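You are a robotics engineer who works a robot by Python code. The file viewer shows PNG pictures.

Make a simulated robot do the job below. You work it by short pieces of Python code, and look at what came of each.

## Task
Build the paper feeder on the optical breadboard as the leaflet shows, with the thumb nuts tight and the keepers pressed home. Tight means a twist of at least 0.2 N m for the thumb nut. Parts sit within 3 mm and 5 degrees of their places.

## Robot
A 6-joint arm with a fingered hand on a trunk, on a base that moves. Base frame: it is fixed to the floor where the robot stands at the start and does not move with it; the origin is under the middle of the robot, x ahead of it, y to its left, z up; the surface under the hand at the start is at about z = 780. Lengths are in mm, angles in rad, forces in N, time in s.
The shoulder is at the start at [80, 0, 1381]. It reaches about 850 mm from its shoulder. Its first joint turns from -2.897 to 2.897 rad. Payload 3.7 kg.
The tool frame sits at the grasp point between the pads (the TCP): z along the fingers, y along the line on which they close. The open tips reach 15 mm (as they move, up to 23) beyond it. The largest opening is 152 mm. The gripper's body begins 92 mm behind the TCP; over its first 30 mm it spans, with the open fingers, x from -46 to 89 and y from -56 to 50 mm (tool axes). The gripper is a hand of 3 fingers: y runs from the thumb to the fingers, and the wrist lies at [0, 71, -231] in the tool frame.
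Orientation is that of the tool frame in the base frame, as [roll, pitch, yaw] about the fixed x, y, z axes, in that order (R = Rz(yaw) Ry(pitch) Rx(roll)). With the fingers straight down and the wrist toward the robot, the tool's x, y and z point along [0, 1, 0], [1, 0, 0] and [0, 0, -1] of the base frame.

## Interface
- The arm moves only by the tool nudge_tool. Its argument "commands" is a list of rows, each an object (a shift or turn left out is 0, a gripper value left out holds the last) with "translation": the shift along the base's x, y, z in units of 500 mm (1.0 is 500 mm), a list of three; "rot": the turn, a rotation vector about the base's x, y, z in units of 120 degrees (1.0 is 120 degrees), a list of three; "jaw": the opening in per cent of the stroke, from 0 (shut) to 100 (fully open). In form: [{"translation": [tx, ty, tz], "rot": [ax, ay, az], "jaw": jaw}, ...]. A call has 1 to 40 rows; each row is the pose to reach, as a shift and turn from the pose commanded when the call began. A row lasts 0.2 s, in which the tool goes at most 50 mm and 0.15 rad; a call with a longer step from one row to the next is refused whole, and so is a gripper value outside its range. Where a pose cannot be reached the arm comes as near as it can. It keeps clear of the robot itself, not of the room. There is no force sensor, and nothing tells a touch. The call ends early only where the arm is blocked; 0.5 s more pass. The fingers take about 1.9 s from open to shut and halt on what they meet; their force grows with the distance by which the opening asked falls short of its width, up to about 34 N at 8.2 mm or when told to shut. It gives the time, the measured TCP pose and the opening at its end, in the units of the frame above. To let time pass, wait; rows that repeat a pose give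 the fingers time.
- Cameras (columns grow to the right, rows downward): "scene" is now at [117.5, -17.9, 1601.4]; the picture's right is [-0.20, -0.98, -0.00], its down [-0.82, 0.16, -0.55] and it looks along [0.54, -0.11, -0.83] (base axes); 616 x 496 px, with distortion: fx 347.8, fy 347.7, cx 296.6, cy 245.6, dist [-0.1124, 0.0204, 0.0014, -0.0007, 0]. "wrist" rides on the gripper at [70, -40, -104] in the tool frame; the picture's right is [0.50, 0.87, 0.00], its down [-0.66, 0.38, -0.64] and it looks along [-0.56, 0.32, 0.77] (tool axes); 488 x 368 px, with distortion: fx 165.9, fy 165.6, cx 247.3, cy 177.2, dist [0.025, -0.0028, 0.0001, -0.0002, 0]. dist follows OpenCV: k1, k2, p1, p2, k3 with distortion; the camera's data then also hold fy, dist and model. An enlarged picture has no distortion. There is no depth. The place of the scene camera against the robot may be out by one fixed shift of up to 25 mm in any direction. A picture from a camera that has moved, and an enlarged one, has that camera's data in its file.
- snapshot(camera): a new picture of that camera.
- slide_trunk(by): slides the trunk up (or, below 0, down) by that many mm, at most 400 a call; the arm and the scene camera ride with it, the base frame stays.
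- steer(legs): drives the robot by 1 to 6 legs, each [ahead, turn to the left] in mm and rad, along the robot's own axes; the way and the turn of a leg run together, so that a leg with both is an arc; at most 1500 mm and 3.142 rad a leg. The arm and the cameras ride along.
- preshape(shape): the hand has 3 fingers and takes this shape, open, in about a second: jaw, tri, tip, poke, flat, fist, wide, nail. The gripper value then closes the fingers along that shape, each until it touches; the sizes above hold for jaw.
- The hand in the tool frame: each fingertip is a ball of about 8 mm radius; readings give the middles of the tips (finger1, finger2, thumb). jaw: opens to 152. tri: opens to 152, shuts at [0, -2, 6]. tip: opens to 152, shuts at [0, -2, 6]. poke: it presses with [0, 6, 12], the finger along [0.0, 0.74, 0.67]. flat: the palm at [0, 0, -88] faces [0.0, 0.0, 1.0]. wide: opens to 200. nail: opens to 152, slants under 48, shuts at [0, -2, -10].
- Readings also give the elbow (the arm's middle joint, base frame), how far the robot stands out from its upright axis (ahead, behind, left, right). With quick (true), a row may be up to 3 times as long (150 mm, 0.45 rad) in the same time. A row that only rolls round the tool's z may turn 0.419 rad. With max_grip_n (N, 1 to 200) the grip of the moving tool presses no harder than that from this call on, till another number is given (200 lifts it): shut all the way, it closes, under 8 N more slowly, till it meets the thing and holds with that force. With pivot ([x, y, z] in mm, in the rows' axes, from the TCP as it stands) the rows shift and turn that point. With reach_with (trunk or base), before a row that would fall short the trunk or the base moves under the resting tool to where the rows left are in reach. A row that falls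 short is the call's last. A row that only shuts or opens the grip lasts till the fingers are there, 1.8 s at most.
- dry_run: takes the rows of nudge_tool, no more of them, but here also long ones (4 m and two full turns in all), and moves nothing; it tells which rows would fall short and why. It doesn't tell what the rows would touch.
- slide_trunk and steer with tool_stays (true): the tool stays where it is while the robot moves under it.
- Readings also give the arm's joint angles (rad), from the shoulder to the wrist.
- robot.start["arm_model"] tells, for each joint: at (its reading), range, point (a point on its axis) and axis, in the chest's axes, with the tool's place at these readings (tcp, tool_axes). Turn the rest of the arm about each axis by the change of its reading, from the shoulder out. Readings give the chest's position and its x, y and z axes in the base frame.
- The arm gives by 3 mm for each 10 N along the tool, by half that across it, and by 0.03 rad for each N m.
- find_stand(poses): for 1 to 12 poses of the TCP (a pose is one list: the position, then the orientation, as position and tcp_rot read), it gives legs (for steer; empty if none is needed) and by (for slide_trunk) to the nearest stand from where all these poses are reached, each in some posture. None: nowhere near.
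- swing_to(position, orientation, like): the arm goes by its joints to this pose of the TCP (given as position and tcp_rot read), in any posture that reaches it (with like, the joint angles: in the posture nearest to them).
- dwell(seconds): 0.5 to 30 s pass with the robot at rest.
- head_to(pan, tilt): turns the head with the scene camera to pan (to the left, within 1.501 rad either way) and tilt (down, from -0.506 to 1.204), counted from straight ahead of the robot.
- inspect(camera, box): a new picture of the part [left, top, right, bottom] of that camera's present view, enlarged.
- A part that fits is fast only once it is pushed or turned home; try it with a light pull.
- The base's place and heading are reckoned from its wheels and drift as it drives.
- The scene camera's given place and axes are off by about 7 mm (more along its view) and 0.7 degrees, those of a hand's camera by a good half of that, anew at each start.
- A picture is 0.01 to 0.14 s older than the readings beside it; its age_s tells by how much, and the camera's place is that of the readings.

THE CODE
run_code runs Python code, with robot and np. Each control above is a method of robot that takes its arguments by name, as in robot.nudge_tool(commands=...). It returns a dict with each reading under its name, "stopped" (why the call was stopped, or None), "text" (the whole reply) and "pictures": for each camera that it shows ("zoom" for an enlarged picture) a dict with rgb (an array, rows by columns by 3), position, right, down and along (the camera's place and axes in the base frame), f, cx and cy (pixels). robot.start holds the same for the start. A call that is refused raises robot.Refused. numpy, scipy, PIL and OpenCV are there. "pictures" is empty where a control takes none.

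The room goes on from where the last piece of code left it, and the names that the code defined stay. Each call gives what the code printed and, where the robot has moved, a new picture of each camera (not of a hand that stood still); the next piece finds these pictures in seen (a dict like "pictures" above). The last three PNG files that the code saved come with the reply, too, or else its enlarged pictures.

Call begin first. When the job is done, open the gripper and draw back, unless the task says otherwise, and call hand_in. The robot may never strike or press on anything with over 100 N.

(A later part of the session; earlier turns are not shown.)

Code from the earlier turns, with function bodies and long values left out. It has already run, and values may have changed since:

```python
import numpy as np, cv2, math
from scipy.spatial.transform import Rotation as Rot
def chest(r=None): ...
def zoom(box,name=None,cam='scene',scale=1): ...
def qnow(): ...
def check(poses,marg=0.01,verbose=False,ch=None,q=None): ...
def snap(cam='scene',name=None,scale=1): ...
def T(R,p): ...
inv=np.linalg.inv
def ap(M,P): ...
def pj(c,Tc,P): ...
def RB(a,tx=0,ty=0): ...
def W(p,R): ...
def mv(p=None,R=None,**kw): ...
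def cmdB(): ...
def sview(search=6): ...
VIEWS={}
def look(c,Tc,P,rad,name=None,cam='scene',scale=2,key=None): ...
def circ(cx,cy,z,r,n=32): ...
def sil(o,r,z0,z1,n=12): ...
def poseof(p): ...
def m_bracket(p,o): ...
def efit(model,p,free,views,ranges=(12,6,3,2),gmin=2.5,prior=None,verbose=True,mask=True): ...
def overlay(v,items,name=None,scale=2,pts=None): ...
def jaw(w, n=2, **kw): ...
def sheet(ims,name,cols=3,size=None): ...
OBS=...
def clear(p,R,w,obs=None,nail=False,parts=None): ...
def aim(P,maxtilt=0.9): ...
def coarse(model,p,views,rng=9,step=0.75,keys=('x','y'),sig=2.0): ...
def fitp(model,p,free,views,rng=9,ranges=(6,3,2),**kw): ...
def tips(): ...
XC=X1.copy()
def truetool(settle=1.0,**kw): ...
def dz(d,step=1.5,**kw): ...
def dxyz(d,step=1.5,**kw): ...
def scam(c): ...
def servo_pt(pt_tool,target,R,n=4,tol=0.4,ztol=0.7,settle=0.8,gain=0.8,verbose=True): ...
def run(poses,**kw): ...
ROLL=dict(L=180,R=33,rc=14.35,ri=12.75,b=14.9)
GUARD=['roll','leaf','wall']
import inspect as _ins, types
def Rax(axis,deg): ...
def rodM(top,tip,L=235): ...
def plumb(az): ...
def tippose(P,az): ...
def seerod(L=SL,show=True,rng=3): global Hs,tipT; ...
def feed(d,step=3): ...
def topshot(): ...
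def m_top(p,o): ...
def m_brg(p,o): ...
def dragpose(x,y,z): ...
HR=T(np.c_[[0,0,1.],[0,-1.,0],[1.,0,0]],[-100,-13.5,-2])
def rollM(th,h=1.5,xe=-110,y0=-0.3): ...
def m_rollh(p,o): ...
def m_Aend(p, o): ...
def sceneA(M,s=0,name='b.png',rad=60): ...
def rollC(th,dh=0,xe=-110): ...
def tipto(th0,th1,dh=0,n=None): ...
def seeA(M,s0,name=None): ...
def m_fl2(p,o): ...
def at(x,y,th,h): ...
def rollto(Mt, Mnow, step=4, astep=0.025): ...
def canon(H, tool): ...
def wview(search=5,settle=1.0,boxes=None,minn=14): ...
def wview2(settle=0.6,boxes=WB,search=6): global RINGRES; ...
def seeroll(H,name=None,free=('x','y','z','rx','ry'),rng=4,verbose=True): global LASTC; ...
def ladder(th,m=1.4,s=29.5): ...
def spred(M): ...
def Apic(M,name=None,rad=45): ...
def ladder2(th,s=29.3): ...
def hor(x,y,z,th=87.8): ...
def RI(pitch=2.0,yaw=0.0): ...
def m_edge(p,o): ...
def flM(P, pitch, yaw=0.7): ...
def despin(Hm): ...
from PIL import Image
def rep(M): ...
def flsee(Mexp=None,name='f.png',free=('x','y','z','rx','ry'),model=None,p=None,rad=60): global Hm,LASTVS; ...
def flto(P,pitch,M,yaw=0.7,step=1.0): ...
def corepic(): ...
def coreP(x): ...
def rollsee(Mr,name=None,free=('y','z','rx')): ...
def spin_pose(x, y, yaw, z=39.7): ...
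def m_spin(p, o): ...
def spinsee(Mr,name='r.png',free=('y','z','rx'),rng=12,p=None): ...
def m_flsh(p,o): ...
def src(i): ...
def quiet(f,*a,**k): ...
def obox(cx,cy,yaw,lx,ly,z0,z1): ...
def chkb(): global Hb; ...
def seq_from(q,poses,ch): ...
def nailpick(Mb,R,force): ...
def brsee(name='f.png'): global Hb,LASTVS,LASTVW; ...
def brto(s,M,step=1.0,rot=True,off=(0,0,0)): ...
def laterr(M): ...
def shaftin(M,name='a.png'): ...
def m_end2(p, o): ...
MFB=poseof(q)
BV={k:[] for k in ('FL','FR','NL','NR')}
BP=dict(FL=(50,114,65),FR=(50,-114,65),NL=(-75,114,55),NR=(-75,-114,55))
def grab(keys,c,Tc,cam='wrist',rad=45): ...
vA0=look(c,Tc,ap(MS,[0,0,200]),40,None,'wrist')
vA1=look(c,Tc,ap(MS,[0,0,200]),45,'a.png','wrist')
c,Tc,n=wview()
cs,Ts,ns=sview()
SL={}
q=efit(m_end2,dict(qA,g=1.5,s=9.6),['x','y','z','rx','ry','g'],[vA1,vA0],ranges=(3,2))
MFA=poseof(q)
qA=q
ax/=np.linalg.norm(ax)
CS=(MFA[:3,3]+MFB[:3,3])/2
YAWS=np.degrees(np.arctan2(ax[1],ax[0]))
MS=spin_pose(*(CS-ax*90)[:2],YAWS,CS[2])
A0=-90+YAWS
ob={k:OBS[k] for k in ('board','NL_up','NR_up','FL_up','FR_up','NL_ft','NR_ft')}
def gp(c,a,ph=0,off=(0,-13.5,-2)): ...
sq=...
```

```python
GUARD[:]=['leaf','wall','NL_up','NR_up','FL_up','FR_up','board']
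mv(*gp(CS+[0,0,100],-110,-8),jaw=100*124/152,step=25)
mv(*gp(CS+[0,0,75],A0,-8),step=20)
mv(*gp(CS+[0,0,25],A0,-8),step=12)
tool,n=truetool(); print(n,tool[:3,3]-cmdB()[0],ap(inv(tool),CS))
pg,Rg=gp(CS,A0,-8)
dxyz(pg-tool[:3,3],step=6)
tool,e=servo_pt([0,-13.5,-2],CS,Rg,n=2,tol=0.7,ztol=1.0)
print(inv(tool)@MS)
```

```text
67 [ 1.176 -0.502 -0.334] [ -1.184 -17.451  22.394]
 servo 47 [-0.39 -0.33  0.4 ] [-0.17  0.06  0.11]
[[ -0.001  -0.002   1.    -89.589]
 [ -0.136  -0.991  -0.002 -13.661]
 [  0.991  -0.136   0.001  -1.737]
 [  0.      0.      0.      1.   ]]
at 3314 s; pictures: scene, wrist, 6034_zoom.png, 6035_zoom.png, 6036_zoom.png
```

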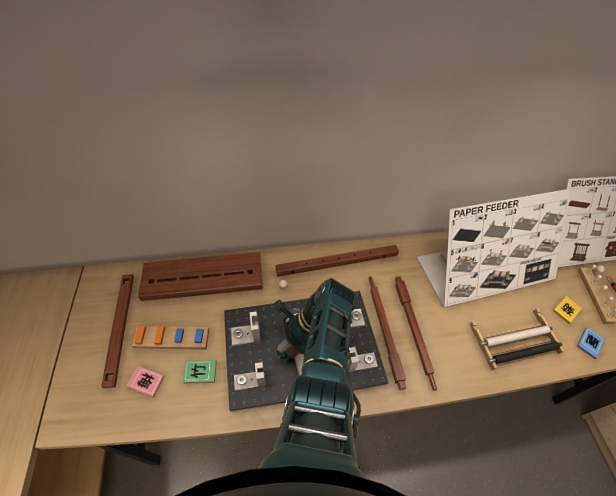

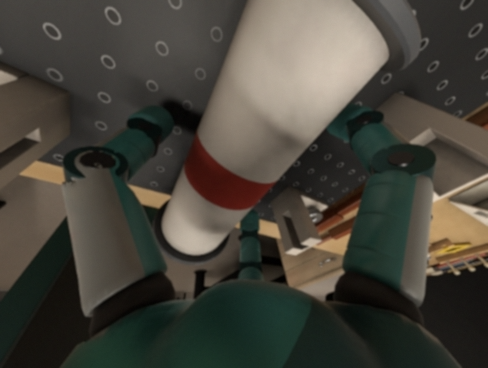

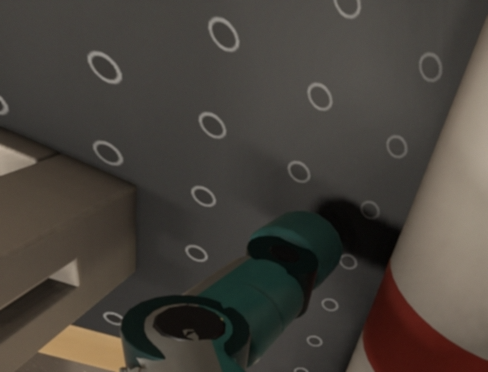

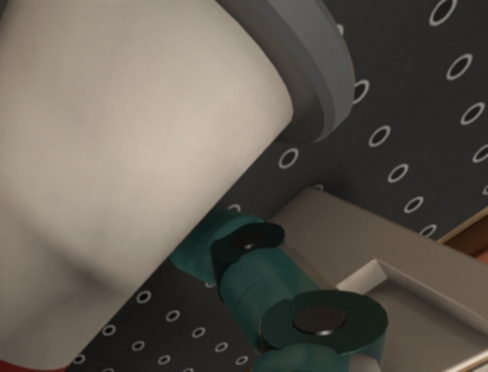

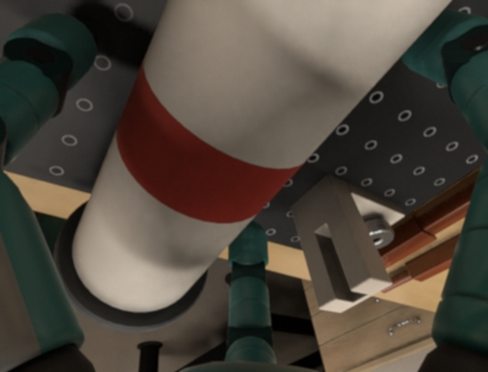

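```python
SPN=dict(ROLL,gA=0,gB=0)
def m_spinw(p,o):
    E,O=m_spin(p,o); E=E+[circ(0,0,p['L'],33,48),circ(0,0,0,33,48)]; return E,O
def spinheld(H,name='a.png',rng=3,rings=True):
    c,Tc,n=wview2(settle=0.6); tool=Tc@inv(XC); M=tool@H
    vs=[]
    for b_ in ([140,110,320,270],[210,0,430,170]):
        z=dict(zoom(b_,None,'wrist')); z['T']=Tc.copy(); vs.append(z)
    q=dict(SPN,M=M,x=0,y=0,z=0,rx=0,ry=0,yaw=0)
    q=efit(m_spinw,coarse(m_spinw,q,vs,rng),['x','y','z','rx','ry'],vs,ranges=(8,4,2),verbose=False)
    if name: sheet([overlay(v,[(m_spinw,q)]) for v in vs],name,cols=2)
    M=poseof(q); H2=inv(tool)@M; a=M[:3,2]
    global LASTC; LASTC=(c,Tc)
    print('n',n,'dtool',np.round(tool[:3,3]-cmdB()[0],1),'centre',ap(M,[0,0,90]).round(2),'yaw %.2f pitch %.2f'%(np.degrees(np.arctan2(a[1],a[0])),np.degrees(np.arcsin(a[2]))),'in hand',ap(H2,[0,0,90]).round(2),H2[:3,2].round(3))
    return H2,tool,M
H=inv(tool)@MS
H,tool,M=spinheld(H,name=None)
jaw(104,max_grip_n=15)
for w in (96,92,88,82,76,70):
    jaw(w,n=3); H,tool,M=spinheld(H,name='a.png' if w==70 else None); print('   ',w,tips())
```

```text
n 36 dtool [ 0.7 -0.8 -0. ] centre [-31.33  -5.88  38.69] yaw 4.31 pitch 0.02 in hand [  0.36 -13.92  -1.74] [ 1.    -0.001  0.001]
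n 36 dtool [ 0.7 -0.8  0. ] centre [-31.34  -5.82  38.69] yaw 4.31 pitch 0.02 in hand [  0.32 -13.95  -1.71] [ 1.    -0.001  0.001]
    96 w 96.5 r [56.7 57.3 56.8] z [5.7 5.3 6. ]
n 35 dtool [ 0.7 -0.8  0. ] centre [-31.35  -5.79  38.7 ] yaw 4.32 pitch 0.02 in hand [  0.33 -14.    -1.72] [ 1.    -0.001  0.001]
    92 w 92.7 r [55.1 54.  55. ] z [6.7 6.2 5.6]
n 32 dtool [ 0.8 -1.  -0.3] centre [-31.38  -5.47  38.81] yaw 4.19 pitch 0.02 in hand [  0.27 -14.43  -2.19] [1.    0.001 0.001]
    88 w 85.1 r [49.7 49.5 52.9] z [5.9 5.7 6.4]
n 32 dtool [ 0.9 -1.  -0.8] centre [-31.4   -4.93  39.47] yaw 4.19 pitch 0.05 in hand [  0.21 -14.85  -3.46] [1.    0.001 0.   ]
    82 w 81.4 r [46.5 45.9 52.2] z [6.2 6.6 6.2]
n 32 dtool [ 0.8 -1.  -0.9] centre [-31.55  -2.94  40.14] yaw 4.24 pitch 0.05 in hand [  0.25 -16.65  -4.49] [1. 0. 0.]
    76 w 78.7 r [42.2 41.1 52.8] z [5.1 5.1 5.7]
n 32 dtool [ 0.8 -0.9 -1. ] centre [-31.55  -2.69  40.26] yaw 4.22 pitch 0.03 in hand [  0.25 -16.86  -4.72] [1.    0.001 0.   ]
    70 w 77.9 r [40.  40.1 52.8] z [4.  5.3 5.7]
at 3327 s; pictures: scene, wrist, a.png
```

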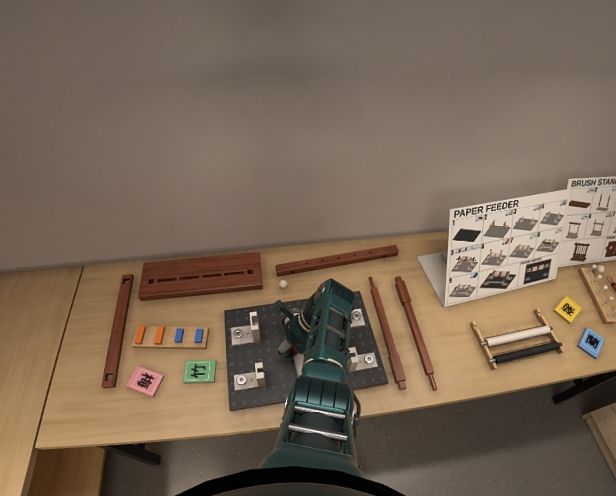

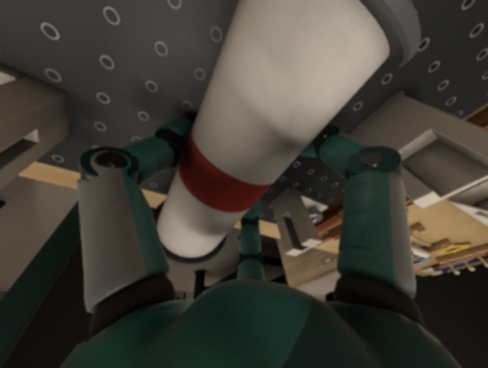

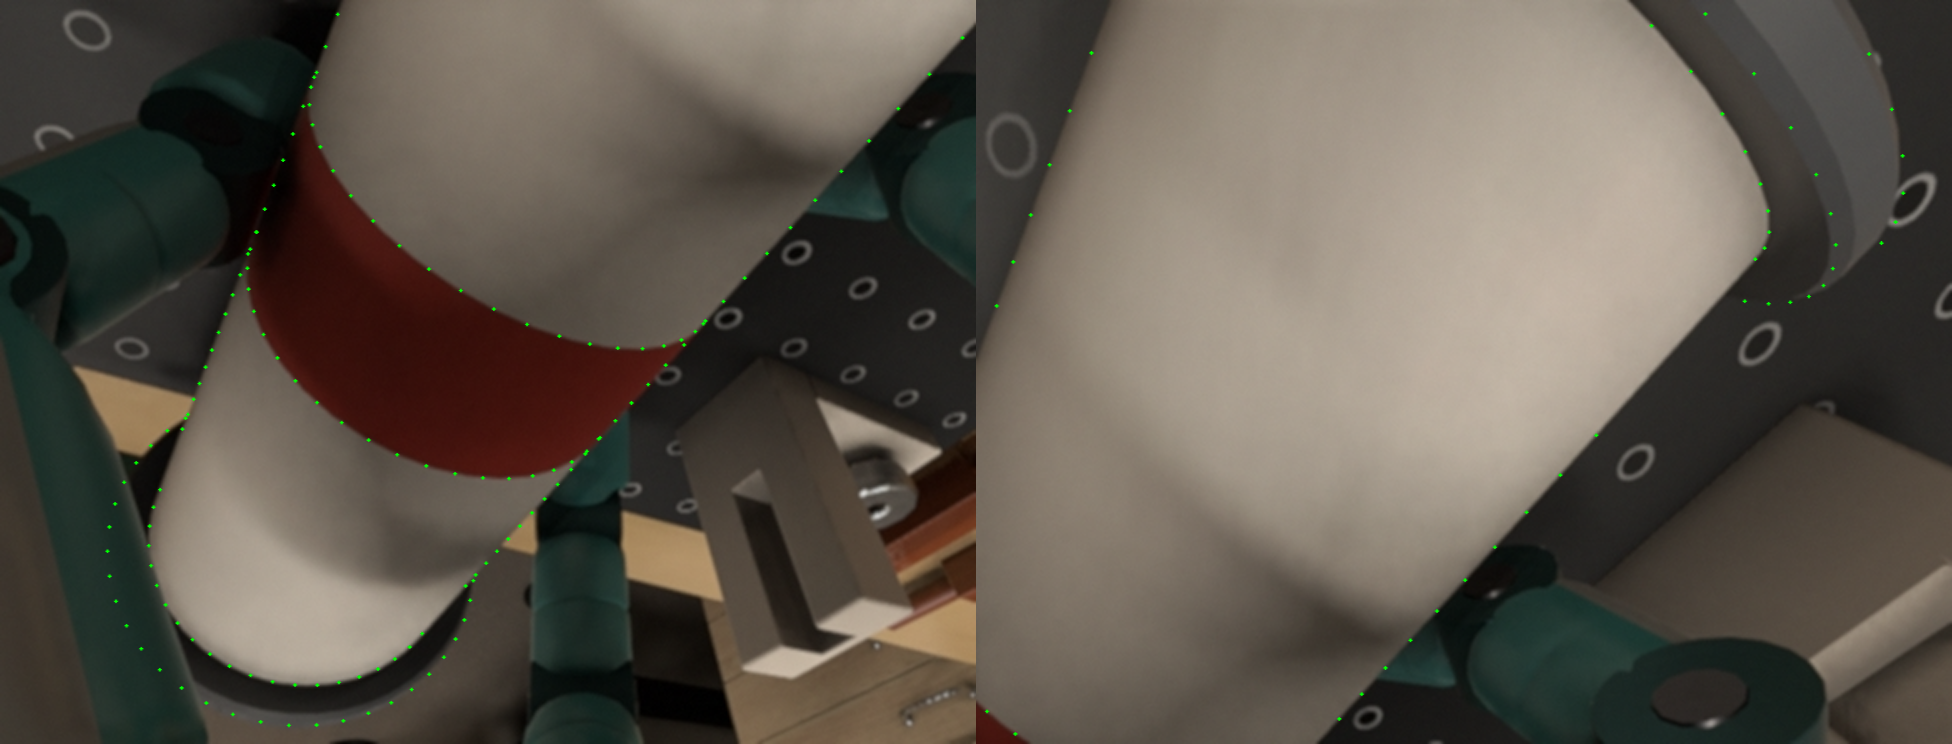

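```python
offc=ap(H,[0,0,90])
def spath(c0,a0,p0,c1,a1,p1,n):
    ps=[]
    for i in range(1,n+1):
        s=0.5-0.5*np.cos(np.pi*i/n); ps.append(W(*gp(np.array(c0)*(1-s)+np.array(c1)*s,a0+(a1-a0)*s,p0+(p1-p0)*s,offc)))
    assert check(ps); run([(a,b,None) for a,b in ps])
dz(10,step=3); H,tool,M=spinheld(H,name=None)
c0=ap(T(cmdB()[1],cmdB()[0]),offc); c1=np.array([c0[0],c0[1],116])
spath(c0,A0,-8,c1,A0,-8,12); H,tool,M=spinheld(H,name=None)
c2=np.array([-12,0,122]); spath(c1,A0,-8,c2,-180,12,38); H,tool,M=spinheld(H)
cs,Ts,ns=sview(); print(ns); v=look(cs,Ts,[10,0,90],175,None); overlay(v,[(m_spin,dict(SPN,M=M,x=0,y=0,z=0))],'b.png')
```

```text
n 33 dtool [ 1.7 -0.7 -0.6] centre [-30.71  -2.43  50.55] yaw 4.21 pitch 0.00 in hand [  0.27 -16.9   -4.62] [1.    0.001 0.   ]
n 26 dtool [ 1.5 -0.8  0.3] centre [-30.89  -2.45 116.21] yaw 4.19 pitch 0.03 in hand [  0.28 -16.94  -4.63] [1.    0.001 0.001]
n 34 dtool [ 1.7 -0.2 -0. ] centre [-10.1    0.01 121.95] yaw -89.84 pitch -0.00 in hand [  0.18 -17.03  -4.68] [1.    0.002 0.002]
62
at 3341 s; pictures: scene, wrist, a.png, b.png
```

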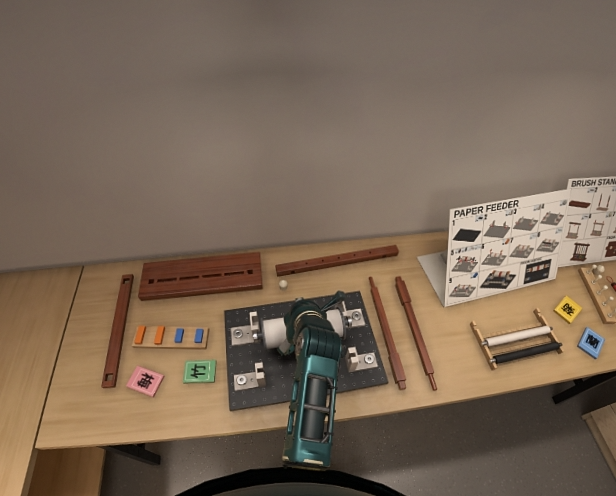

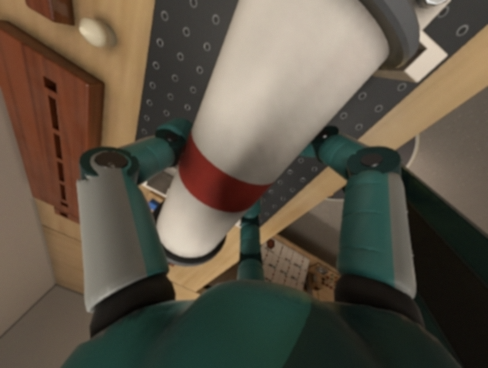

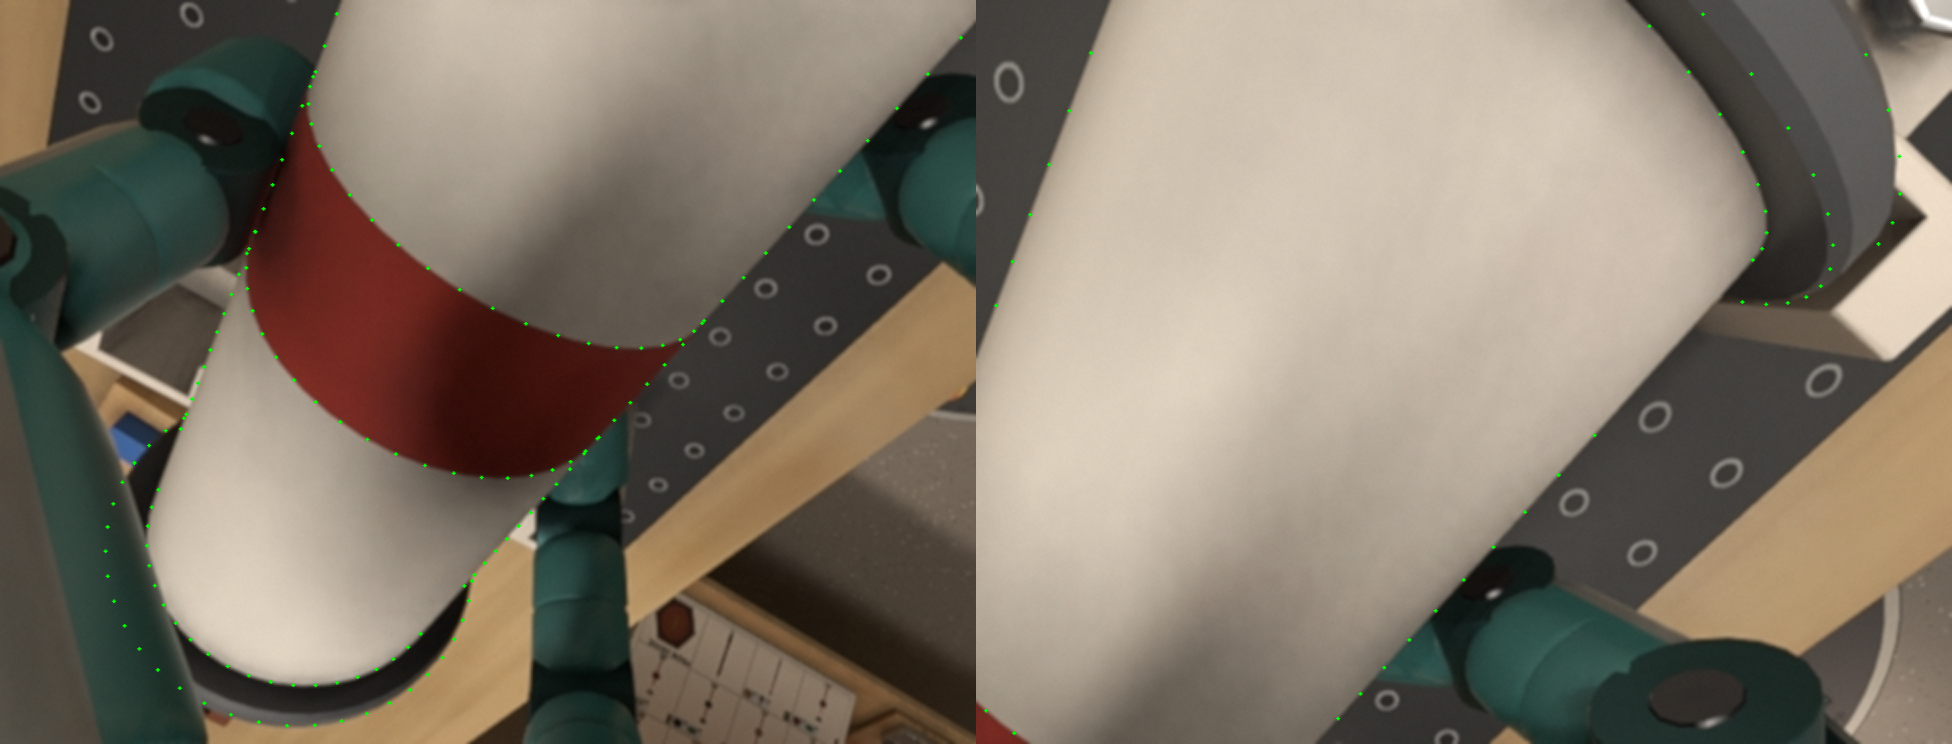

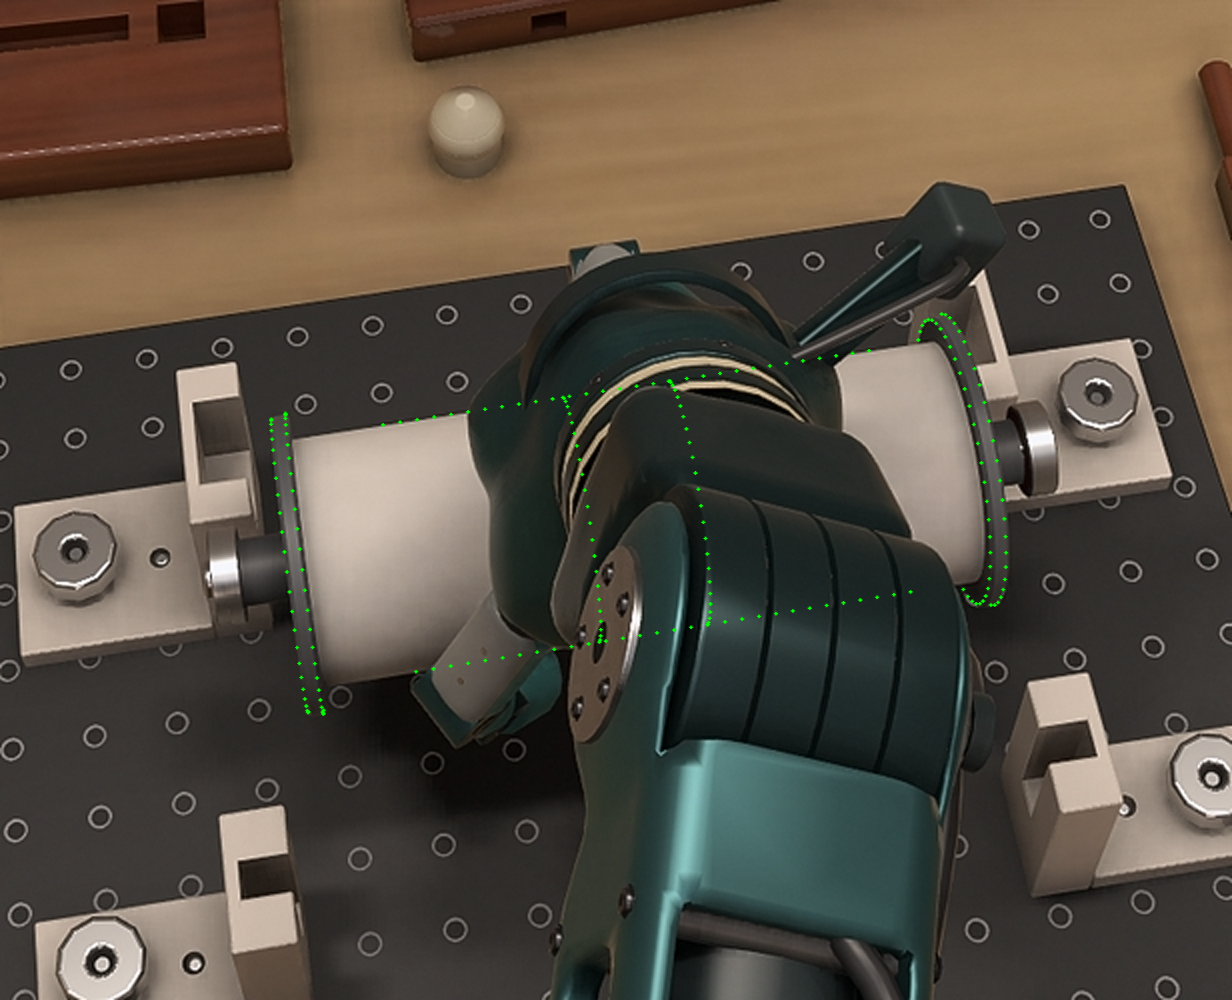

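```python
def m_full(p,o):
    L=180; E=[]; O=[('c',33,0,L)]
    for sg,z0,g,s in ((-1,0,p['gb'],p['sb']),(1,L,p['ga'],p['sa'])):
        Z=lambda d: z0+sg*d
        E+=[circ(0,0,Z(5),39,48),circ(0,0,Z(0),39,48),circ(0,0,Z(18+g),12.5,32),circ(0,0,Z(26+g),12.5,32),circ(0,0,Z(18+s),4,16)]
        a,b=sorted((Z(18.6+g),Z(25.4+g))); E+=sil(o,13,a,b,5)
        a,b=sorted((Z(6),Z(17))); E+=sil(o,9,a,b,5)
        a,b=sorted((Z(1),Z(4))); E+=sil(o,40,a,b,3)
        a,b=sorted((Z(2),Z(40))); E+=sil(o,33,*sorted((Z(-3),Z(-35))),10)
        O+=[('c',38.9,*sorted((Z(0.02),Z(4.98)))),('c',39.9,*sorted((Z(1),Z(4)))),('c',8.9,*sorted((Z(5),Z(18)))),('c',12.4,*sorted((Z(18.03+g),Z(25.97+g)))),('c',12.9,*sorted((Z(18.5+g),Z(25.5+g)))),('c',3.9,*sorted((Z(5),Z(17.98+s))))]
    return E,O
FULL=dict(gb=0.5,ga=1.5,sb=10.4,sa=9.4)
def endsee(M,name='b.png',free=('z','gb','ga','sb'),extra=()):
    cs,Ts,ns=sview(); vs=[look(cs,Ts,ap(M,[0,0,z_])-[0,0,6],42,None) for z_ in (-14,194)]
    q=dict(FULL,M=M,x=0,y=0,z=0,yaw=0,rx=0,ry=0)
    q=efit(m_full,q,list(free),vs,ranges=(5,3,2)); 
    if name: sheet([overlay(v,[(m_full,q),(m_bracket,SL[k]['q'])],scale=1.5) for v,k in zip(vs,('FL','FR'))],name,cols=2)
    Mq=poseof(q); print(ns,'B: shaft end',ap(Mq,[0,0,-18-q['sb']]).round(2),'brg face y %.2f'%ap(Mq,[0,0,-26-q['gb']])[1],' A: brg face',ap(Mq,[0,0,206+q['ga']]).round(2))
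    return Mq,q
def spinto(c,M,yaw=-89.82,step=1.0,rot=True):
    ax=np.array([np.cos(np.radians(yaw)),np.sin(np.radians(yaw)),0])
    R=(Rot.align_vectors([ax],[M[:3,2]])[0].as_matrix() if rot else np.eye(3))@M[:3,:3]
    Mt=T(R,np.array(c,float)-R@np.array([0,0,90.])); rollto(Mt,M,step=step); return Mt
Mt=spinto([49.95,-0.2,112],M,step=4); spinto([49.95,-0.2,100],Mt,step=2)
H,tool,M=spinheld(H,name=None); Mq,q=endsee(M)
```

```text
n 36 dtool [ 0.8 -0.4 -0.1] centre [ 49.    -0.43 100.01] yaw -89.84 pitch 0.02 in hand [  0.19 -17.06  -4.7 ] [1.    0.002 0.002]
fit n [127, 102] med 0.47 z=0.01(0.02) gb=0.06(0.04) ga=1.56(0.04) sb=10.73(0.10)
60 B: shaft end [ 48.66 118.28  99.97] brg face y 115.61  A: brg face [  49.34 -118.01  100.05]
at 3346 s; pictures: scene, wrist, b.png
```

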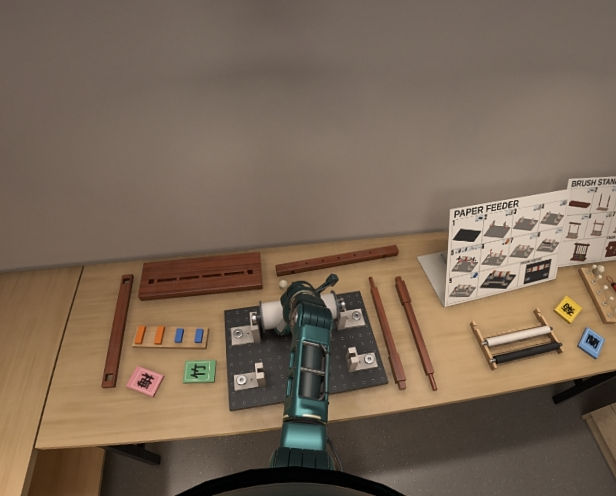

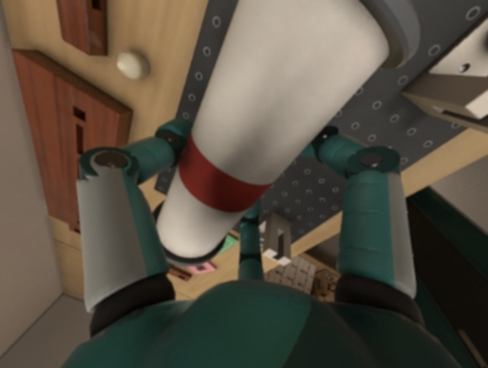

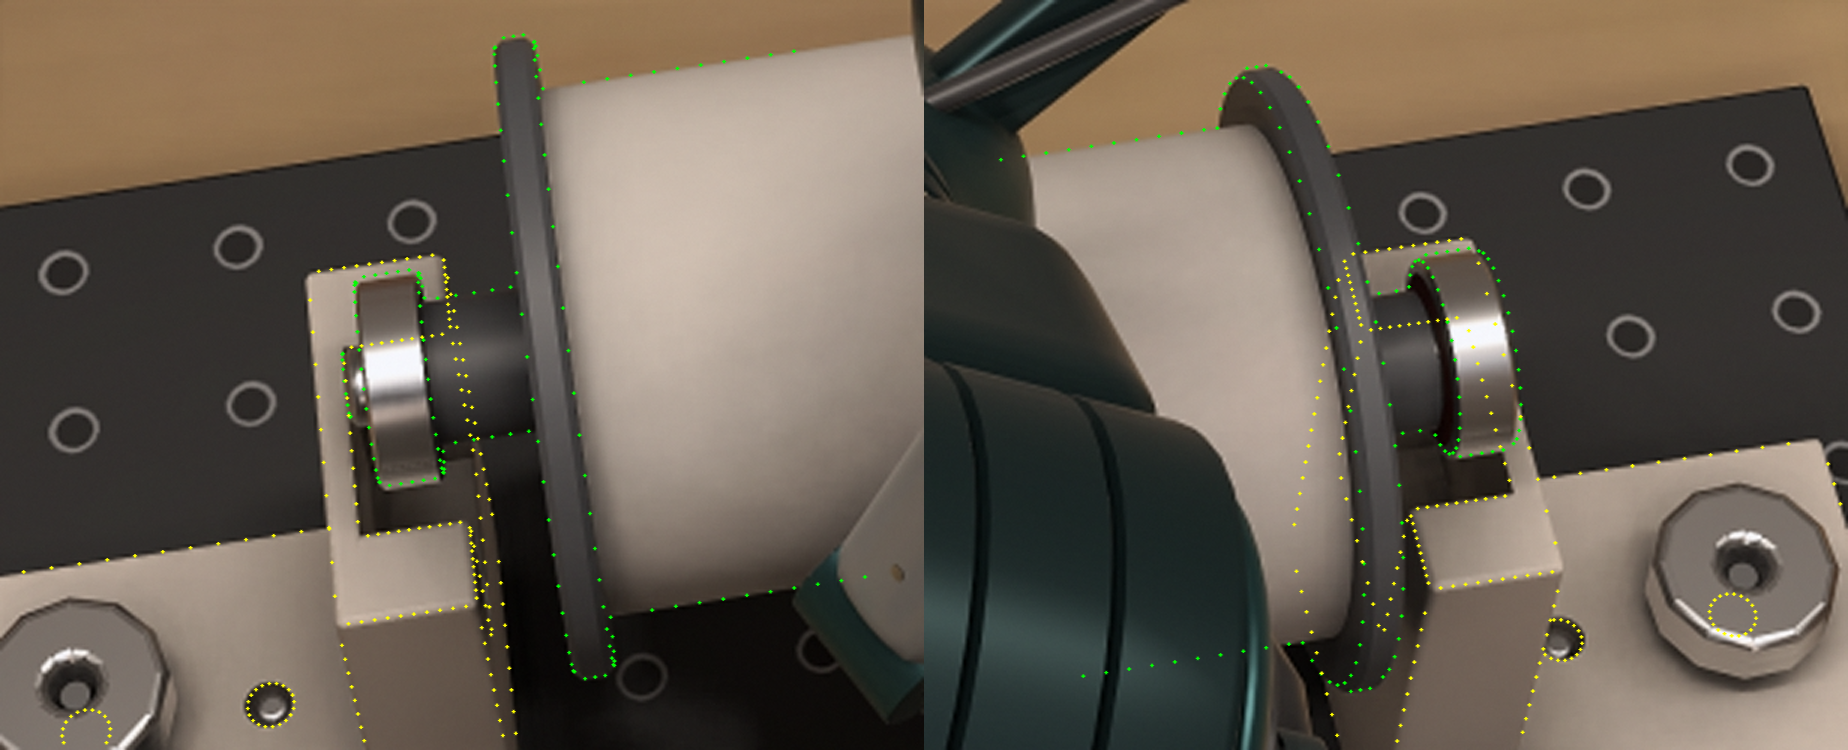

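```python
for z_ in (94,88.5,81):
    spinto([49.8,-0.15,z_],M,step=1.0,rot=False); H,tool,M=spinheld(H,name=None)
    if abs(ap(M,[0,0,90])[2]-z_)>1.6 or abs(M[2,2])>0.008: print('held up'); break
FULL.update(gb=0.1,ga=1.56,sb=10.7)
Mq,q=endsee(M)
```

```text
n 38 dtool [ 1.3 -0.2  0.1] centre [50.31  0.03 94.14] yaw -89.84 pitch 0.01 in hand [  0.19 -17.07  -4.71] [1.    0.002 0.002]
n 45 dtool [1.7 0.  0.2] centre [50.23  0.06 88.58] yaw -89.83 pitch -0.00 in hand [  0.19 -17.07  -4.72] [1.    0.002 0.002]
n 42 dtool [ 0.9  0.3 -0.1] centre [49.11  0.15 80.72] yaw -89.85 pitch -0.06 in hand [  0.19 -17.13  -4.72] [1.    0.002 0.003]
fit n [125, 97] med 0.59 z=-0.03(0.03) gb=0.01(0.06) ga=1.75(0.05) sb=11.23(0.06)
61 B: shaft end [ 48.81 119.41  80.84] brg face y 116.19  A: brg face [  49.41 -117.57   80.6 ]
at 3353 s; pictures: scene, wrist, b.png
```

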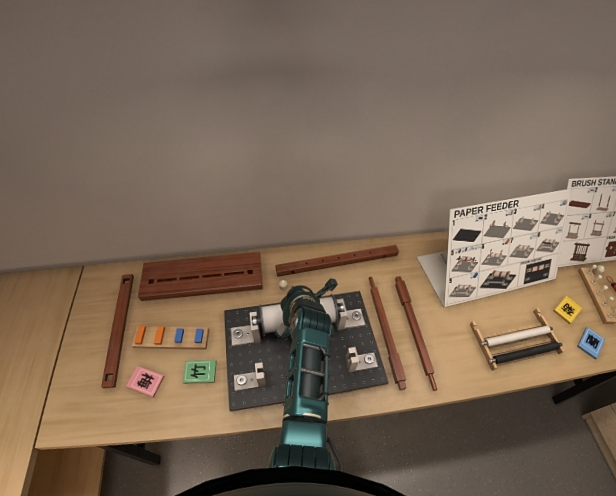

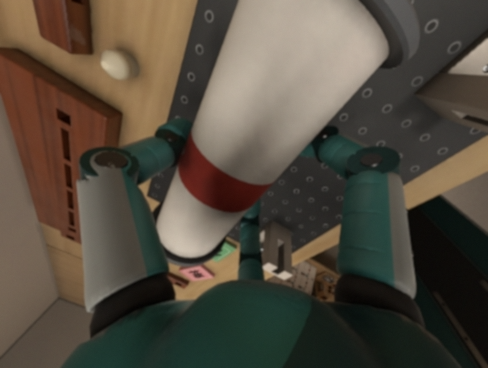

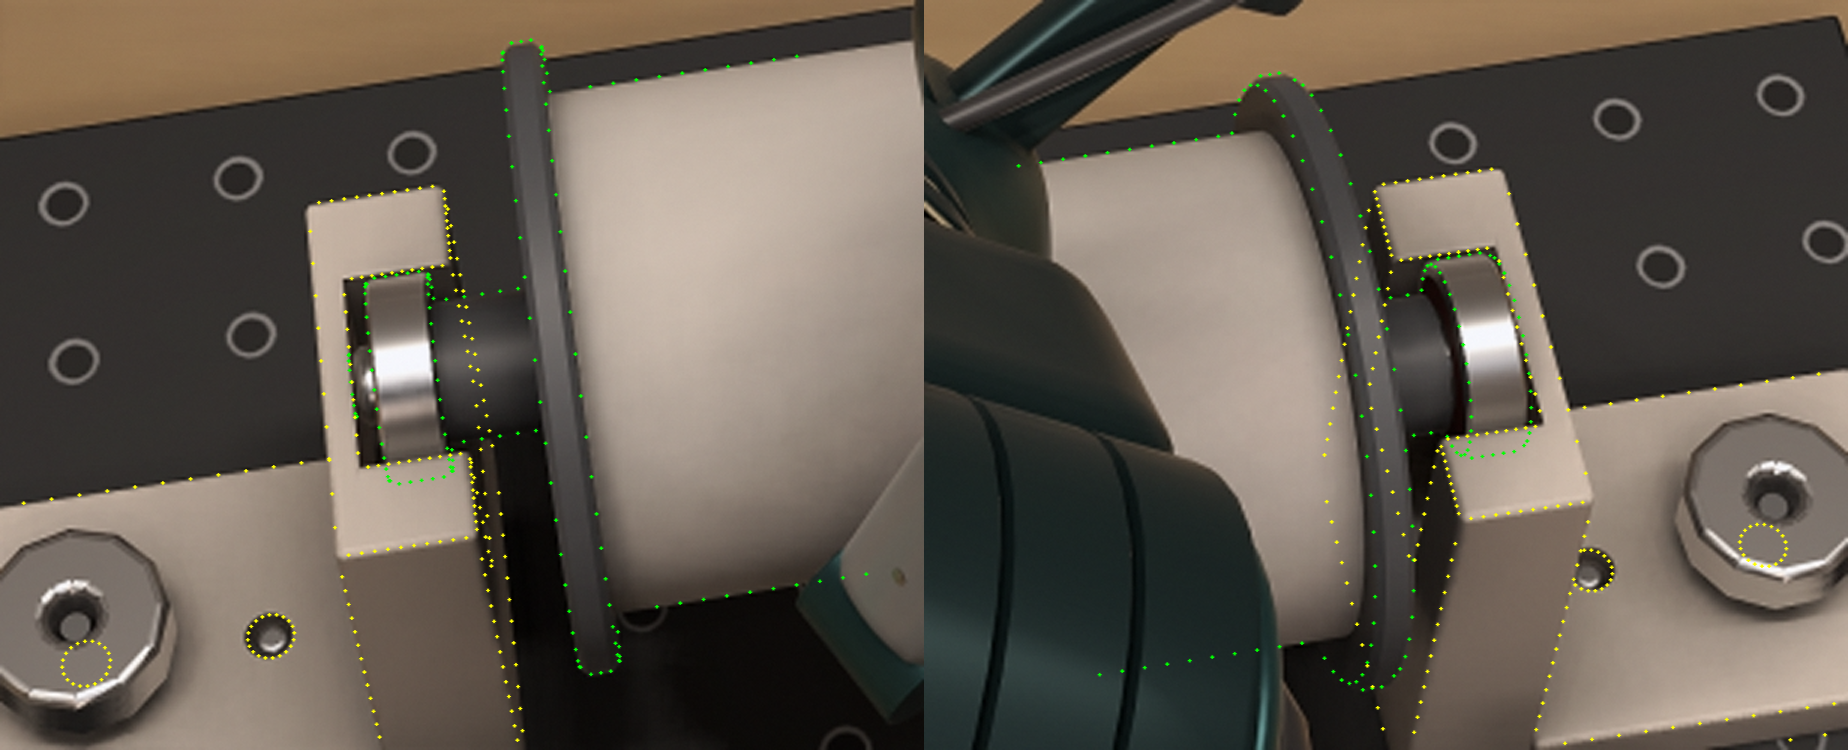

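```python
for z_ in (71,62,59.0):
    spinto([49.9,0.0,z_],M,step=1.0,rot=False); H,tool,M=spinheld(H,name=None)
    if abs(ap(M,[0,0,90])[2]-z_)>1.6 or abs(M[2,2])>0.008: print('held up'); break
for i in range(2):
    dz(-1.0); H,tool,M=spinheld(H,name=None)
Mq,q=endsee(M,free=('z','gb','ga'))
```

```text
n 44 dtool [ 1.7  0.2 -0.2] centre [50.59 -0.08 70.98] yaw -89.84 pitch -0.05 in hand [  0.19 -17.09  -4.75] [1.    0.002 0.003]
n 42 dtool [ 1.4 -0.5 -0. ] centre [49.69 -0.69 62.19] yaw -89.84 pitch -0.03 in hand [  0.19 -17.11  -4.75] [1.    0.002 0.003]
n 42 dtool [ 1.1 -1.1  0.6] centre [49.55 -0.67 59.75] yaw -89.81 pitch -0.06 in hand [  0.2  -17.13  -4.89] [1.    0.002 0.003]
n 40 dtool [ 1.3 -1.1  0.6] centre [49.7  -0.68 58.84] yaw -89.80 pitch 0.02 in hand [  0.19 -17.13  -4.94] [1.    0.001 0.002]
n 40 dtool [ 1.  -0.5  1.3] centre [49.49 -0.18 58.67] yaw -89.86 pitch 0.01 in hand [  0.29 -17.22  -5.05] [1.    0.002 0.002]
fit n [111, 75] med 0.5 z=0.06(0.03) gb=-0.06(0.08) ga=1.57(0.07)
63 B: shaft end [ 49.19 118.46  58.65] brg face y 115.70  A: brg face [  49.78 -117.8    58.69]
at 3363 s; pictures: scene, wrist, b.png
```

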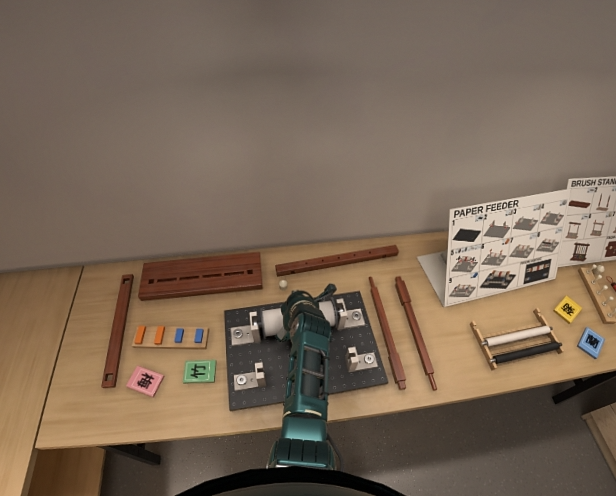

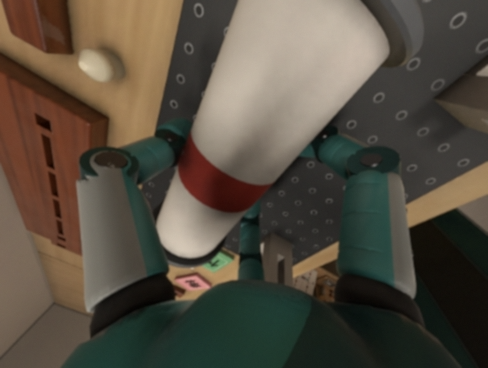

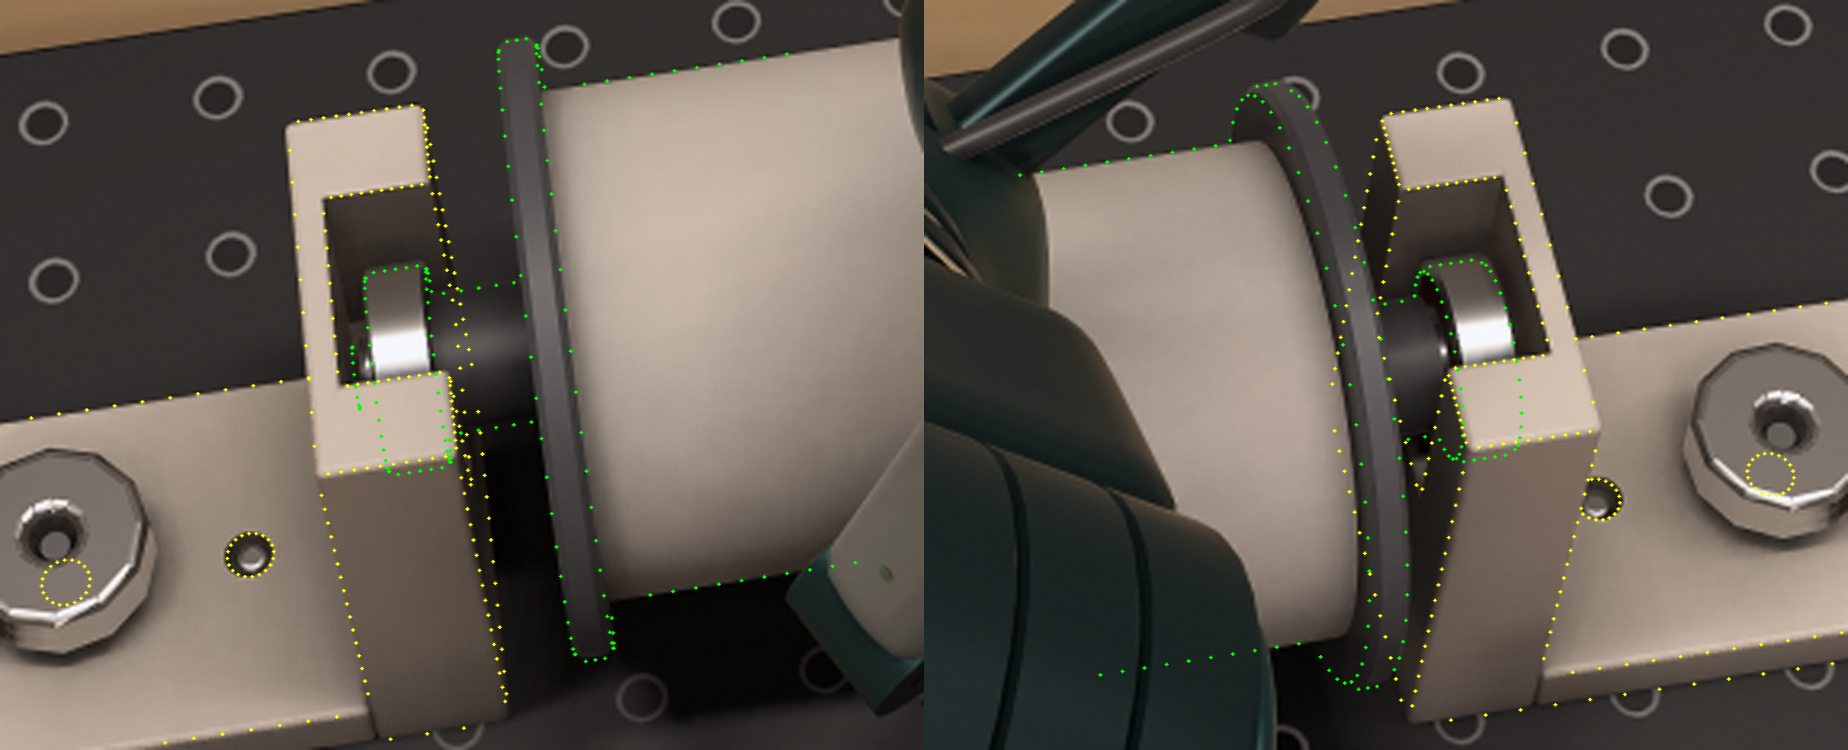

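```python
dz(0.6)
for w in (80,86,90,94,100,110,124):
    jaw(w,n=3)
print(tips())
Mq,q=endsee(M,name=None,free=('z','gb','ga'))
dxyz(-cmdB()[1][:,2]*85,step=12)
mv([-20,0,160],RB(-160),step=20)
M=spin_pose(49.7,89.9,-89.82,58.5)
Mq,q=endsee(M,free=('z','x','gb','ga')); MSP=Mq; print(ap(Mq,[0,0,90]))
OBS['roll']=('c',MSP,33,0,180); OBS['discB']=('c',MSP,40,-5,0); OBS['discA']=('c',MSP,40,180,185)
Image.fromarray(VIEWS['s3_leaf']['rgb']).resize((1232,1000)).save('a.png')
```

```text
w 121.1 r [69.9 69.4 70.7] z [5.8 5.6 6.3]
fit n [111, 79] med 0.56 z=0.06(0.04) gb=0.02(0.06) ga=1.59(0.07)
63 B: shaft end [ 49.19 118.46  58.65] brg face y 115.78  A: brg face [  49.79 -117.83   58.69]
fit n [108, 12] med 0.24 z=0.02(0.03) x=1.14(0.06) gb=-0.11(0.06) ga=2.69(0.41)
54 B: shaft end [ 49.61 118.58  57.36] brg face y 115.76  A: brg face [  50.36 -118.81   57.36]
[49.983 -0.123 57.36 ]
at 3375 s; pictures: scene, wrist, b.png, a.png
```

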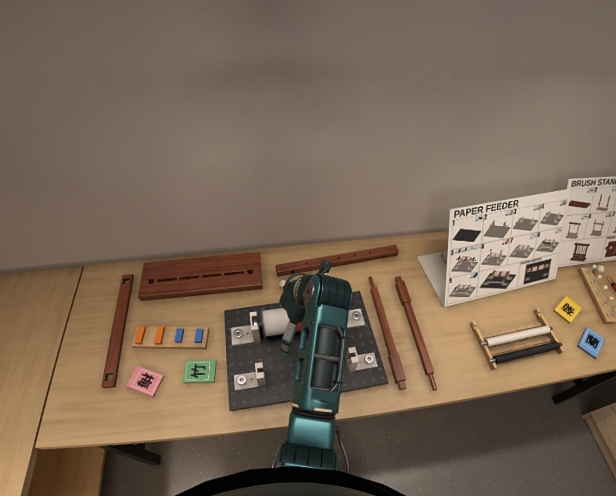

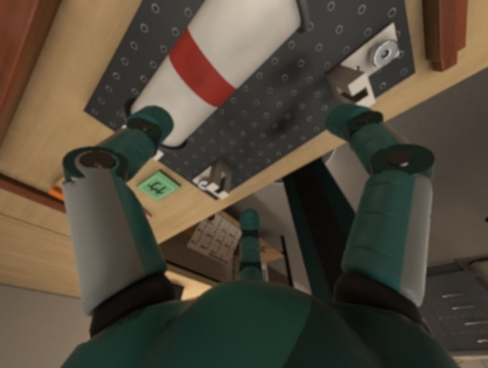

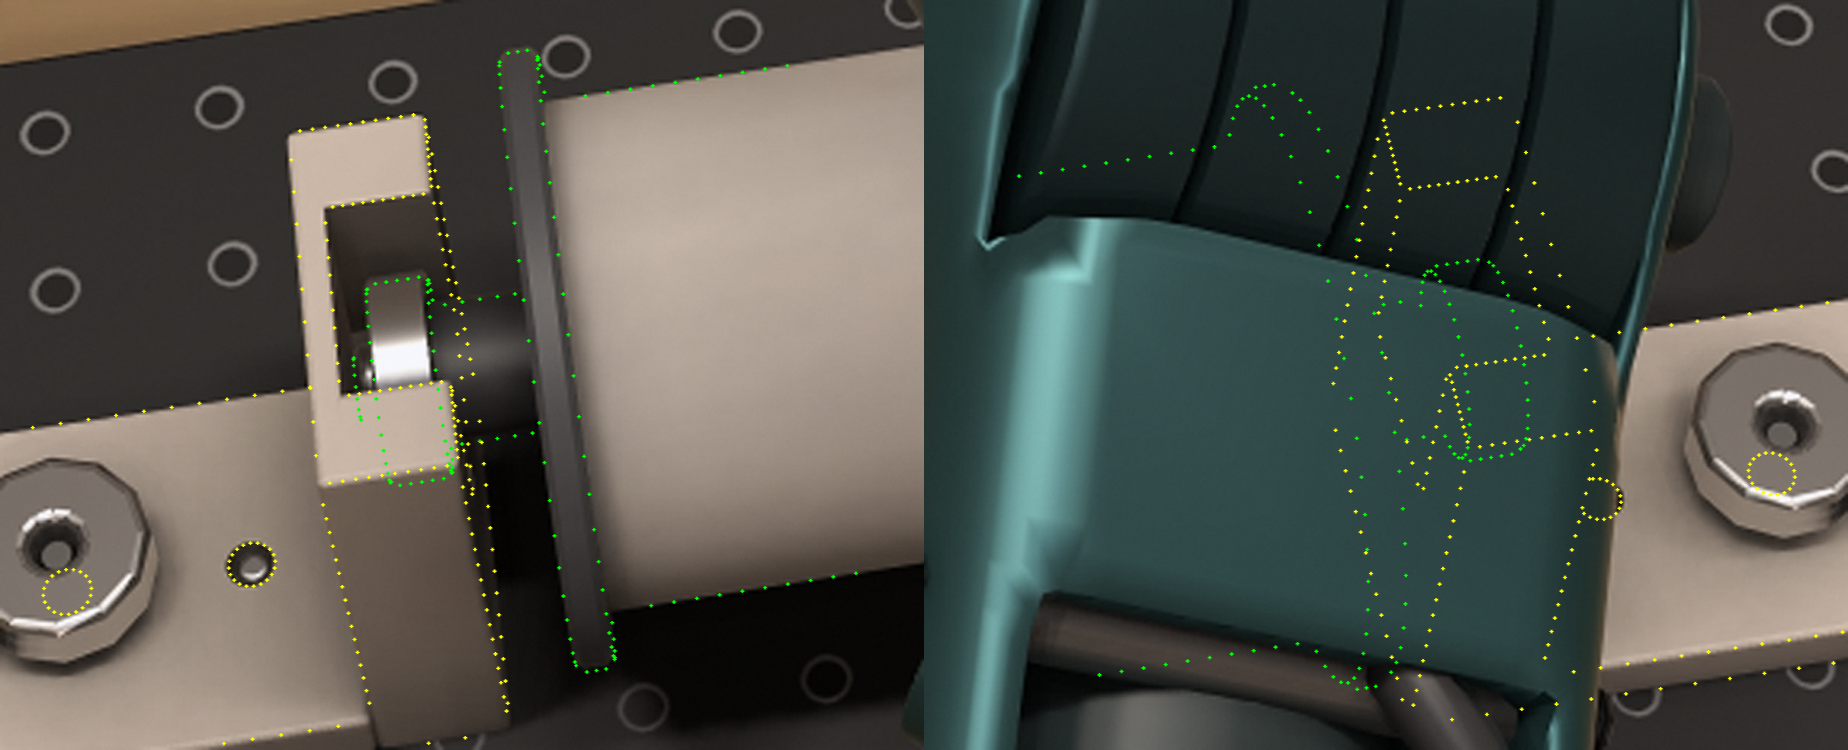

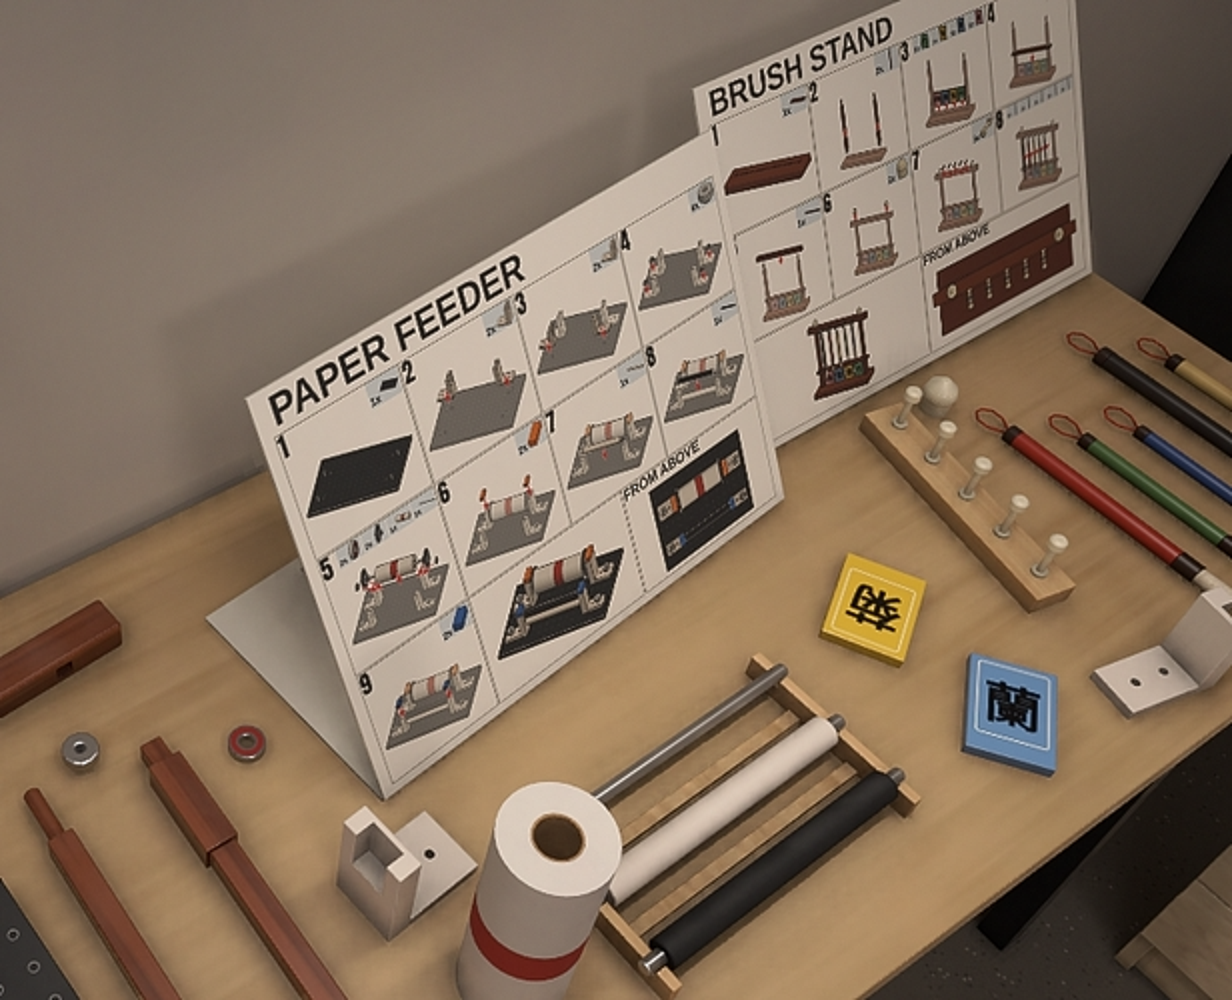

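```python
mv([-30,150,170],RB(-135),step=25)
aim([110,-600,110]); cs=snap('scene'); Ts=scam(cs)
v=look(cs,Ts,[110,-640,105],210,'a.png')
Image.fromarray(cs['rgb']).resize((1232,992)).save('b.png')
```

```text
at 3378 s; pictures: scene, wrist, a.png, b.png
```

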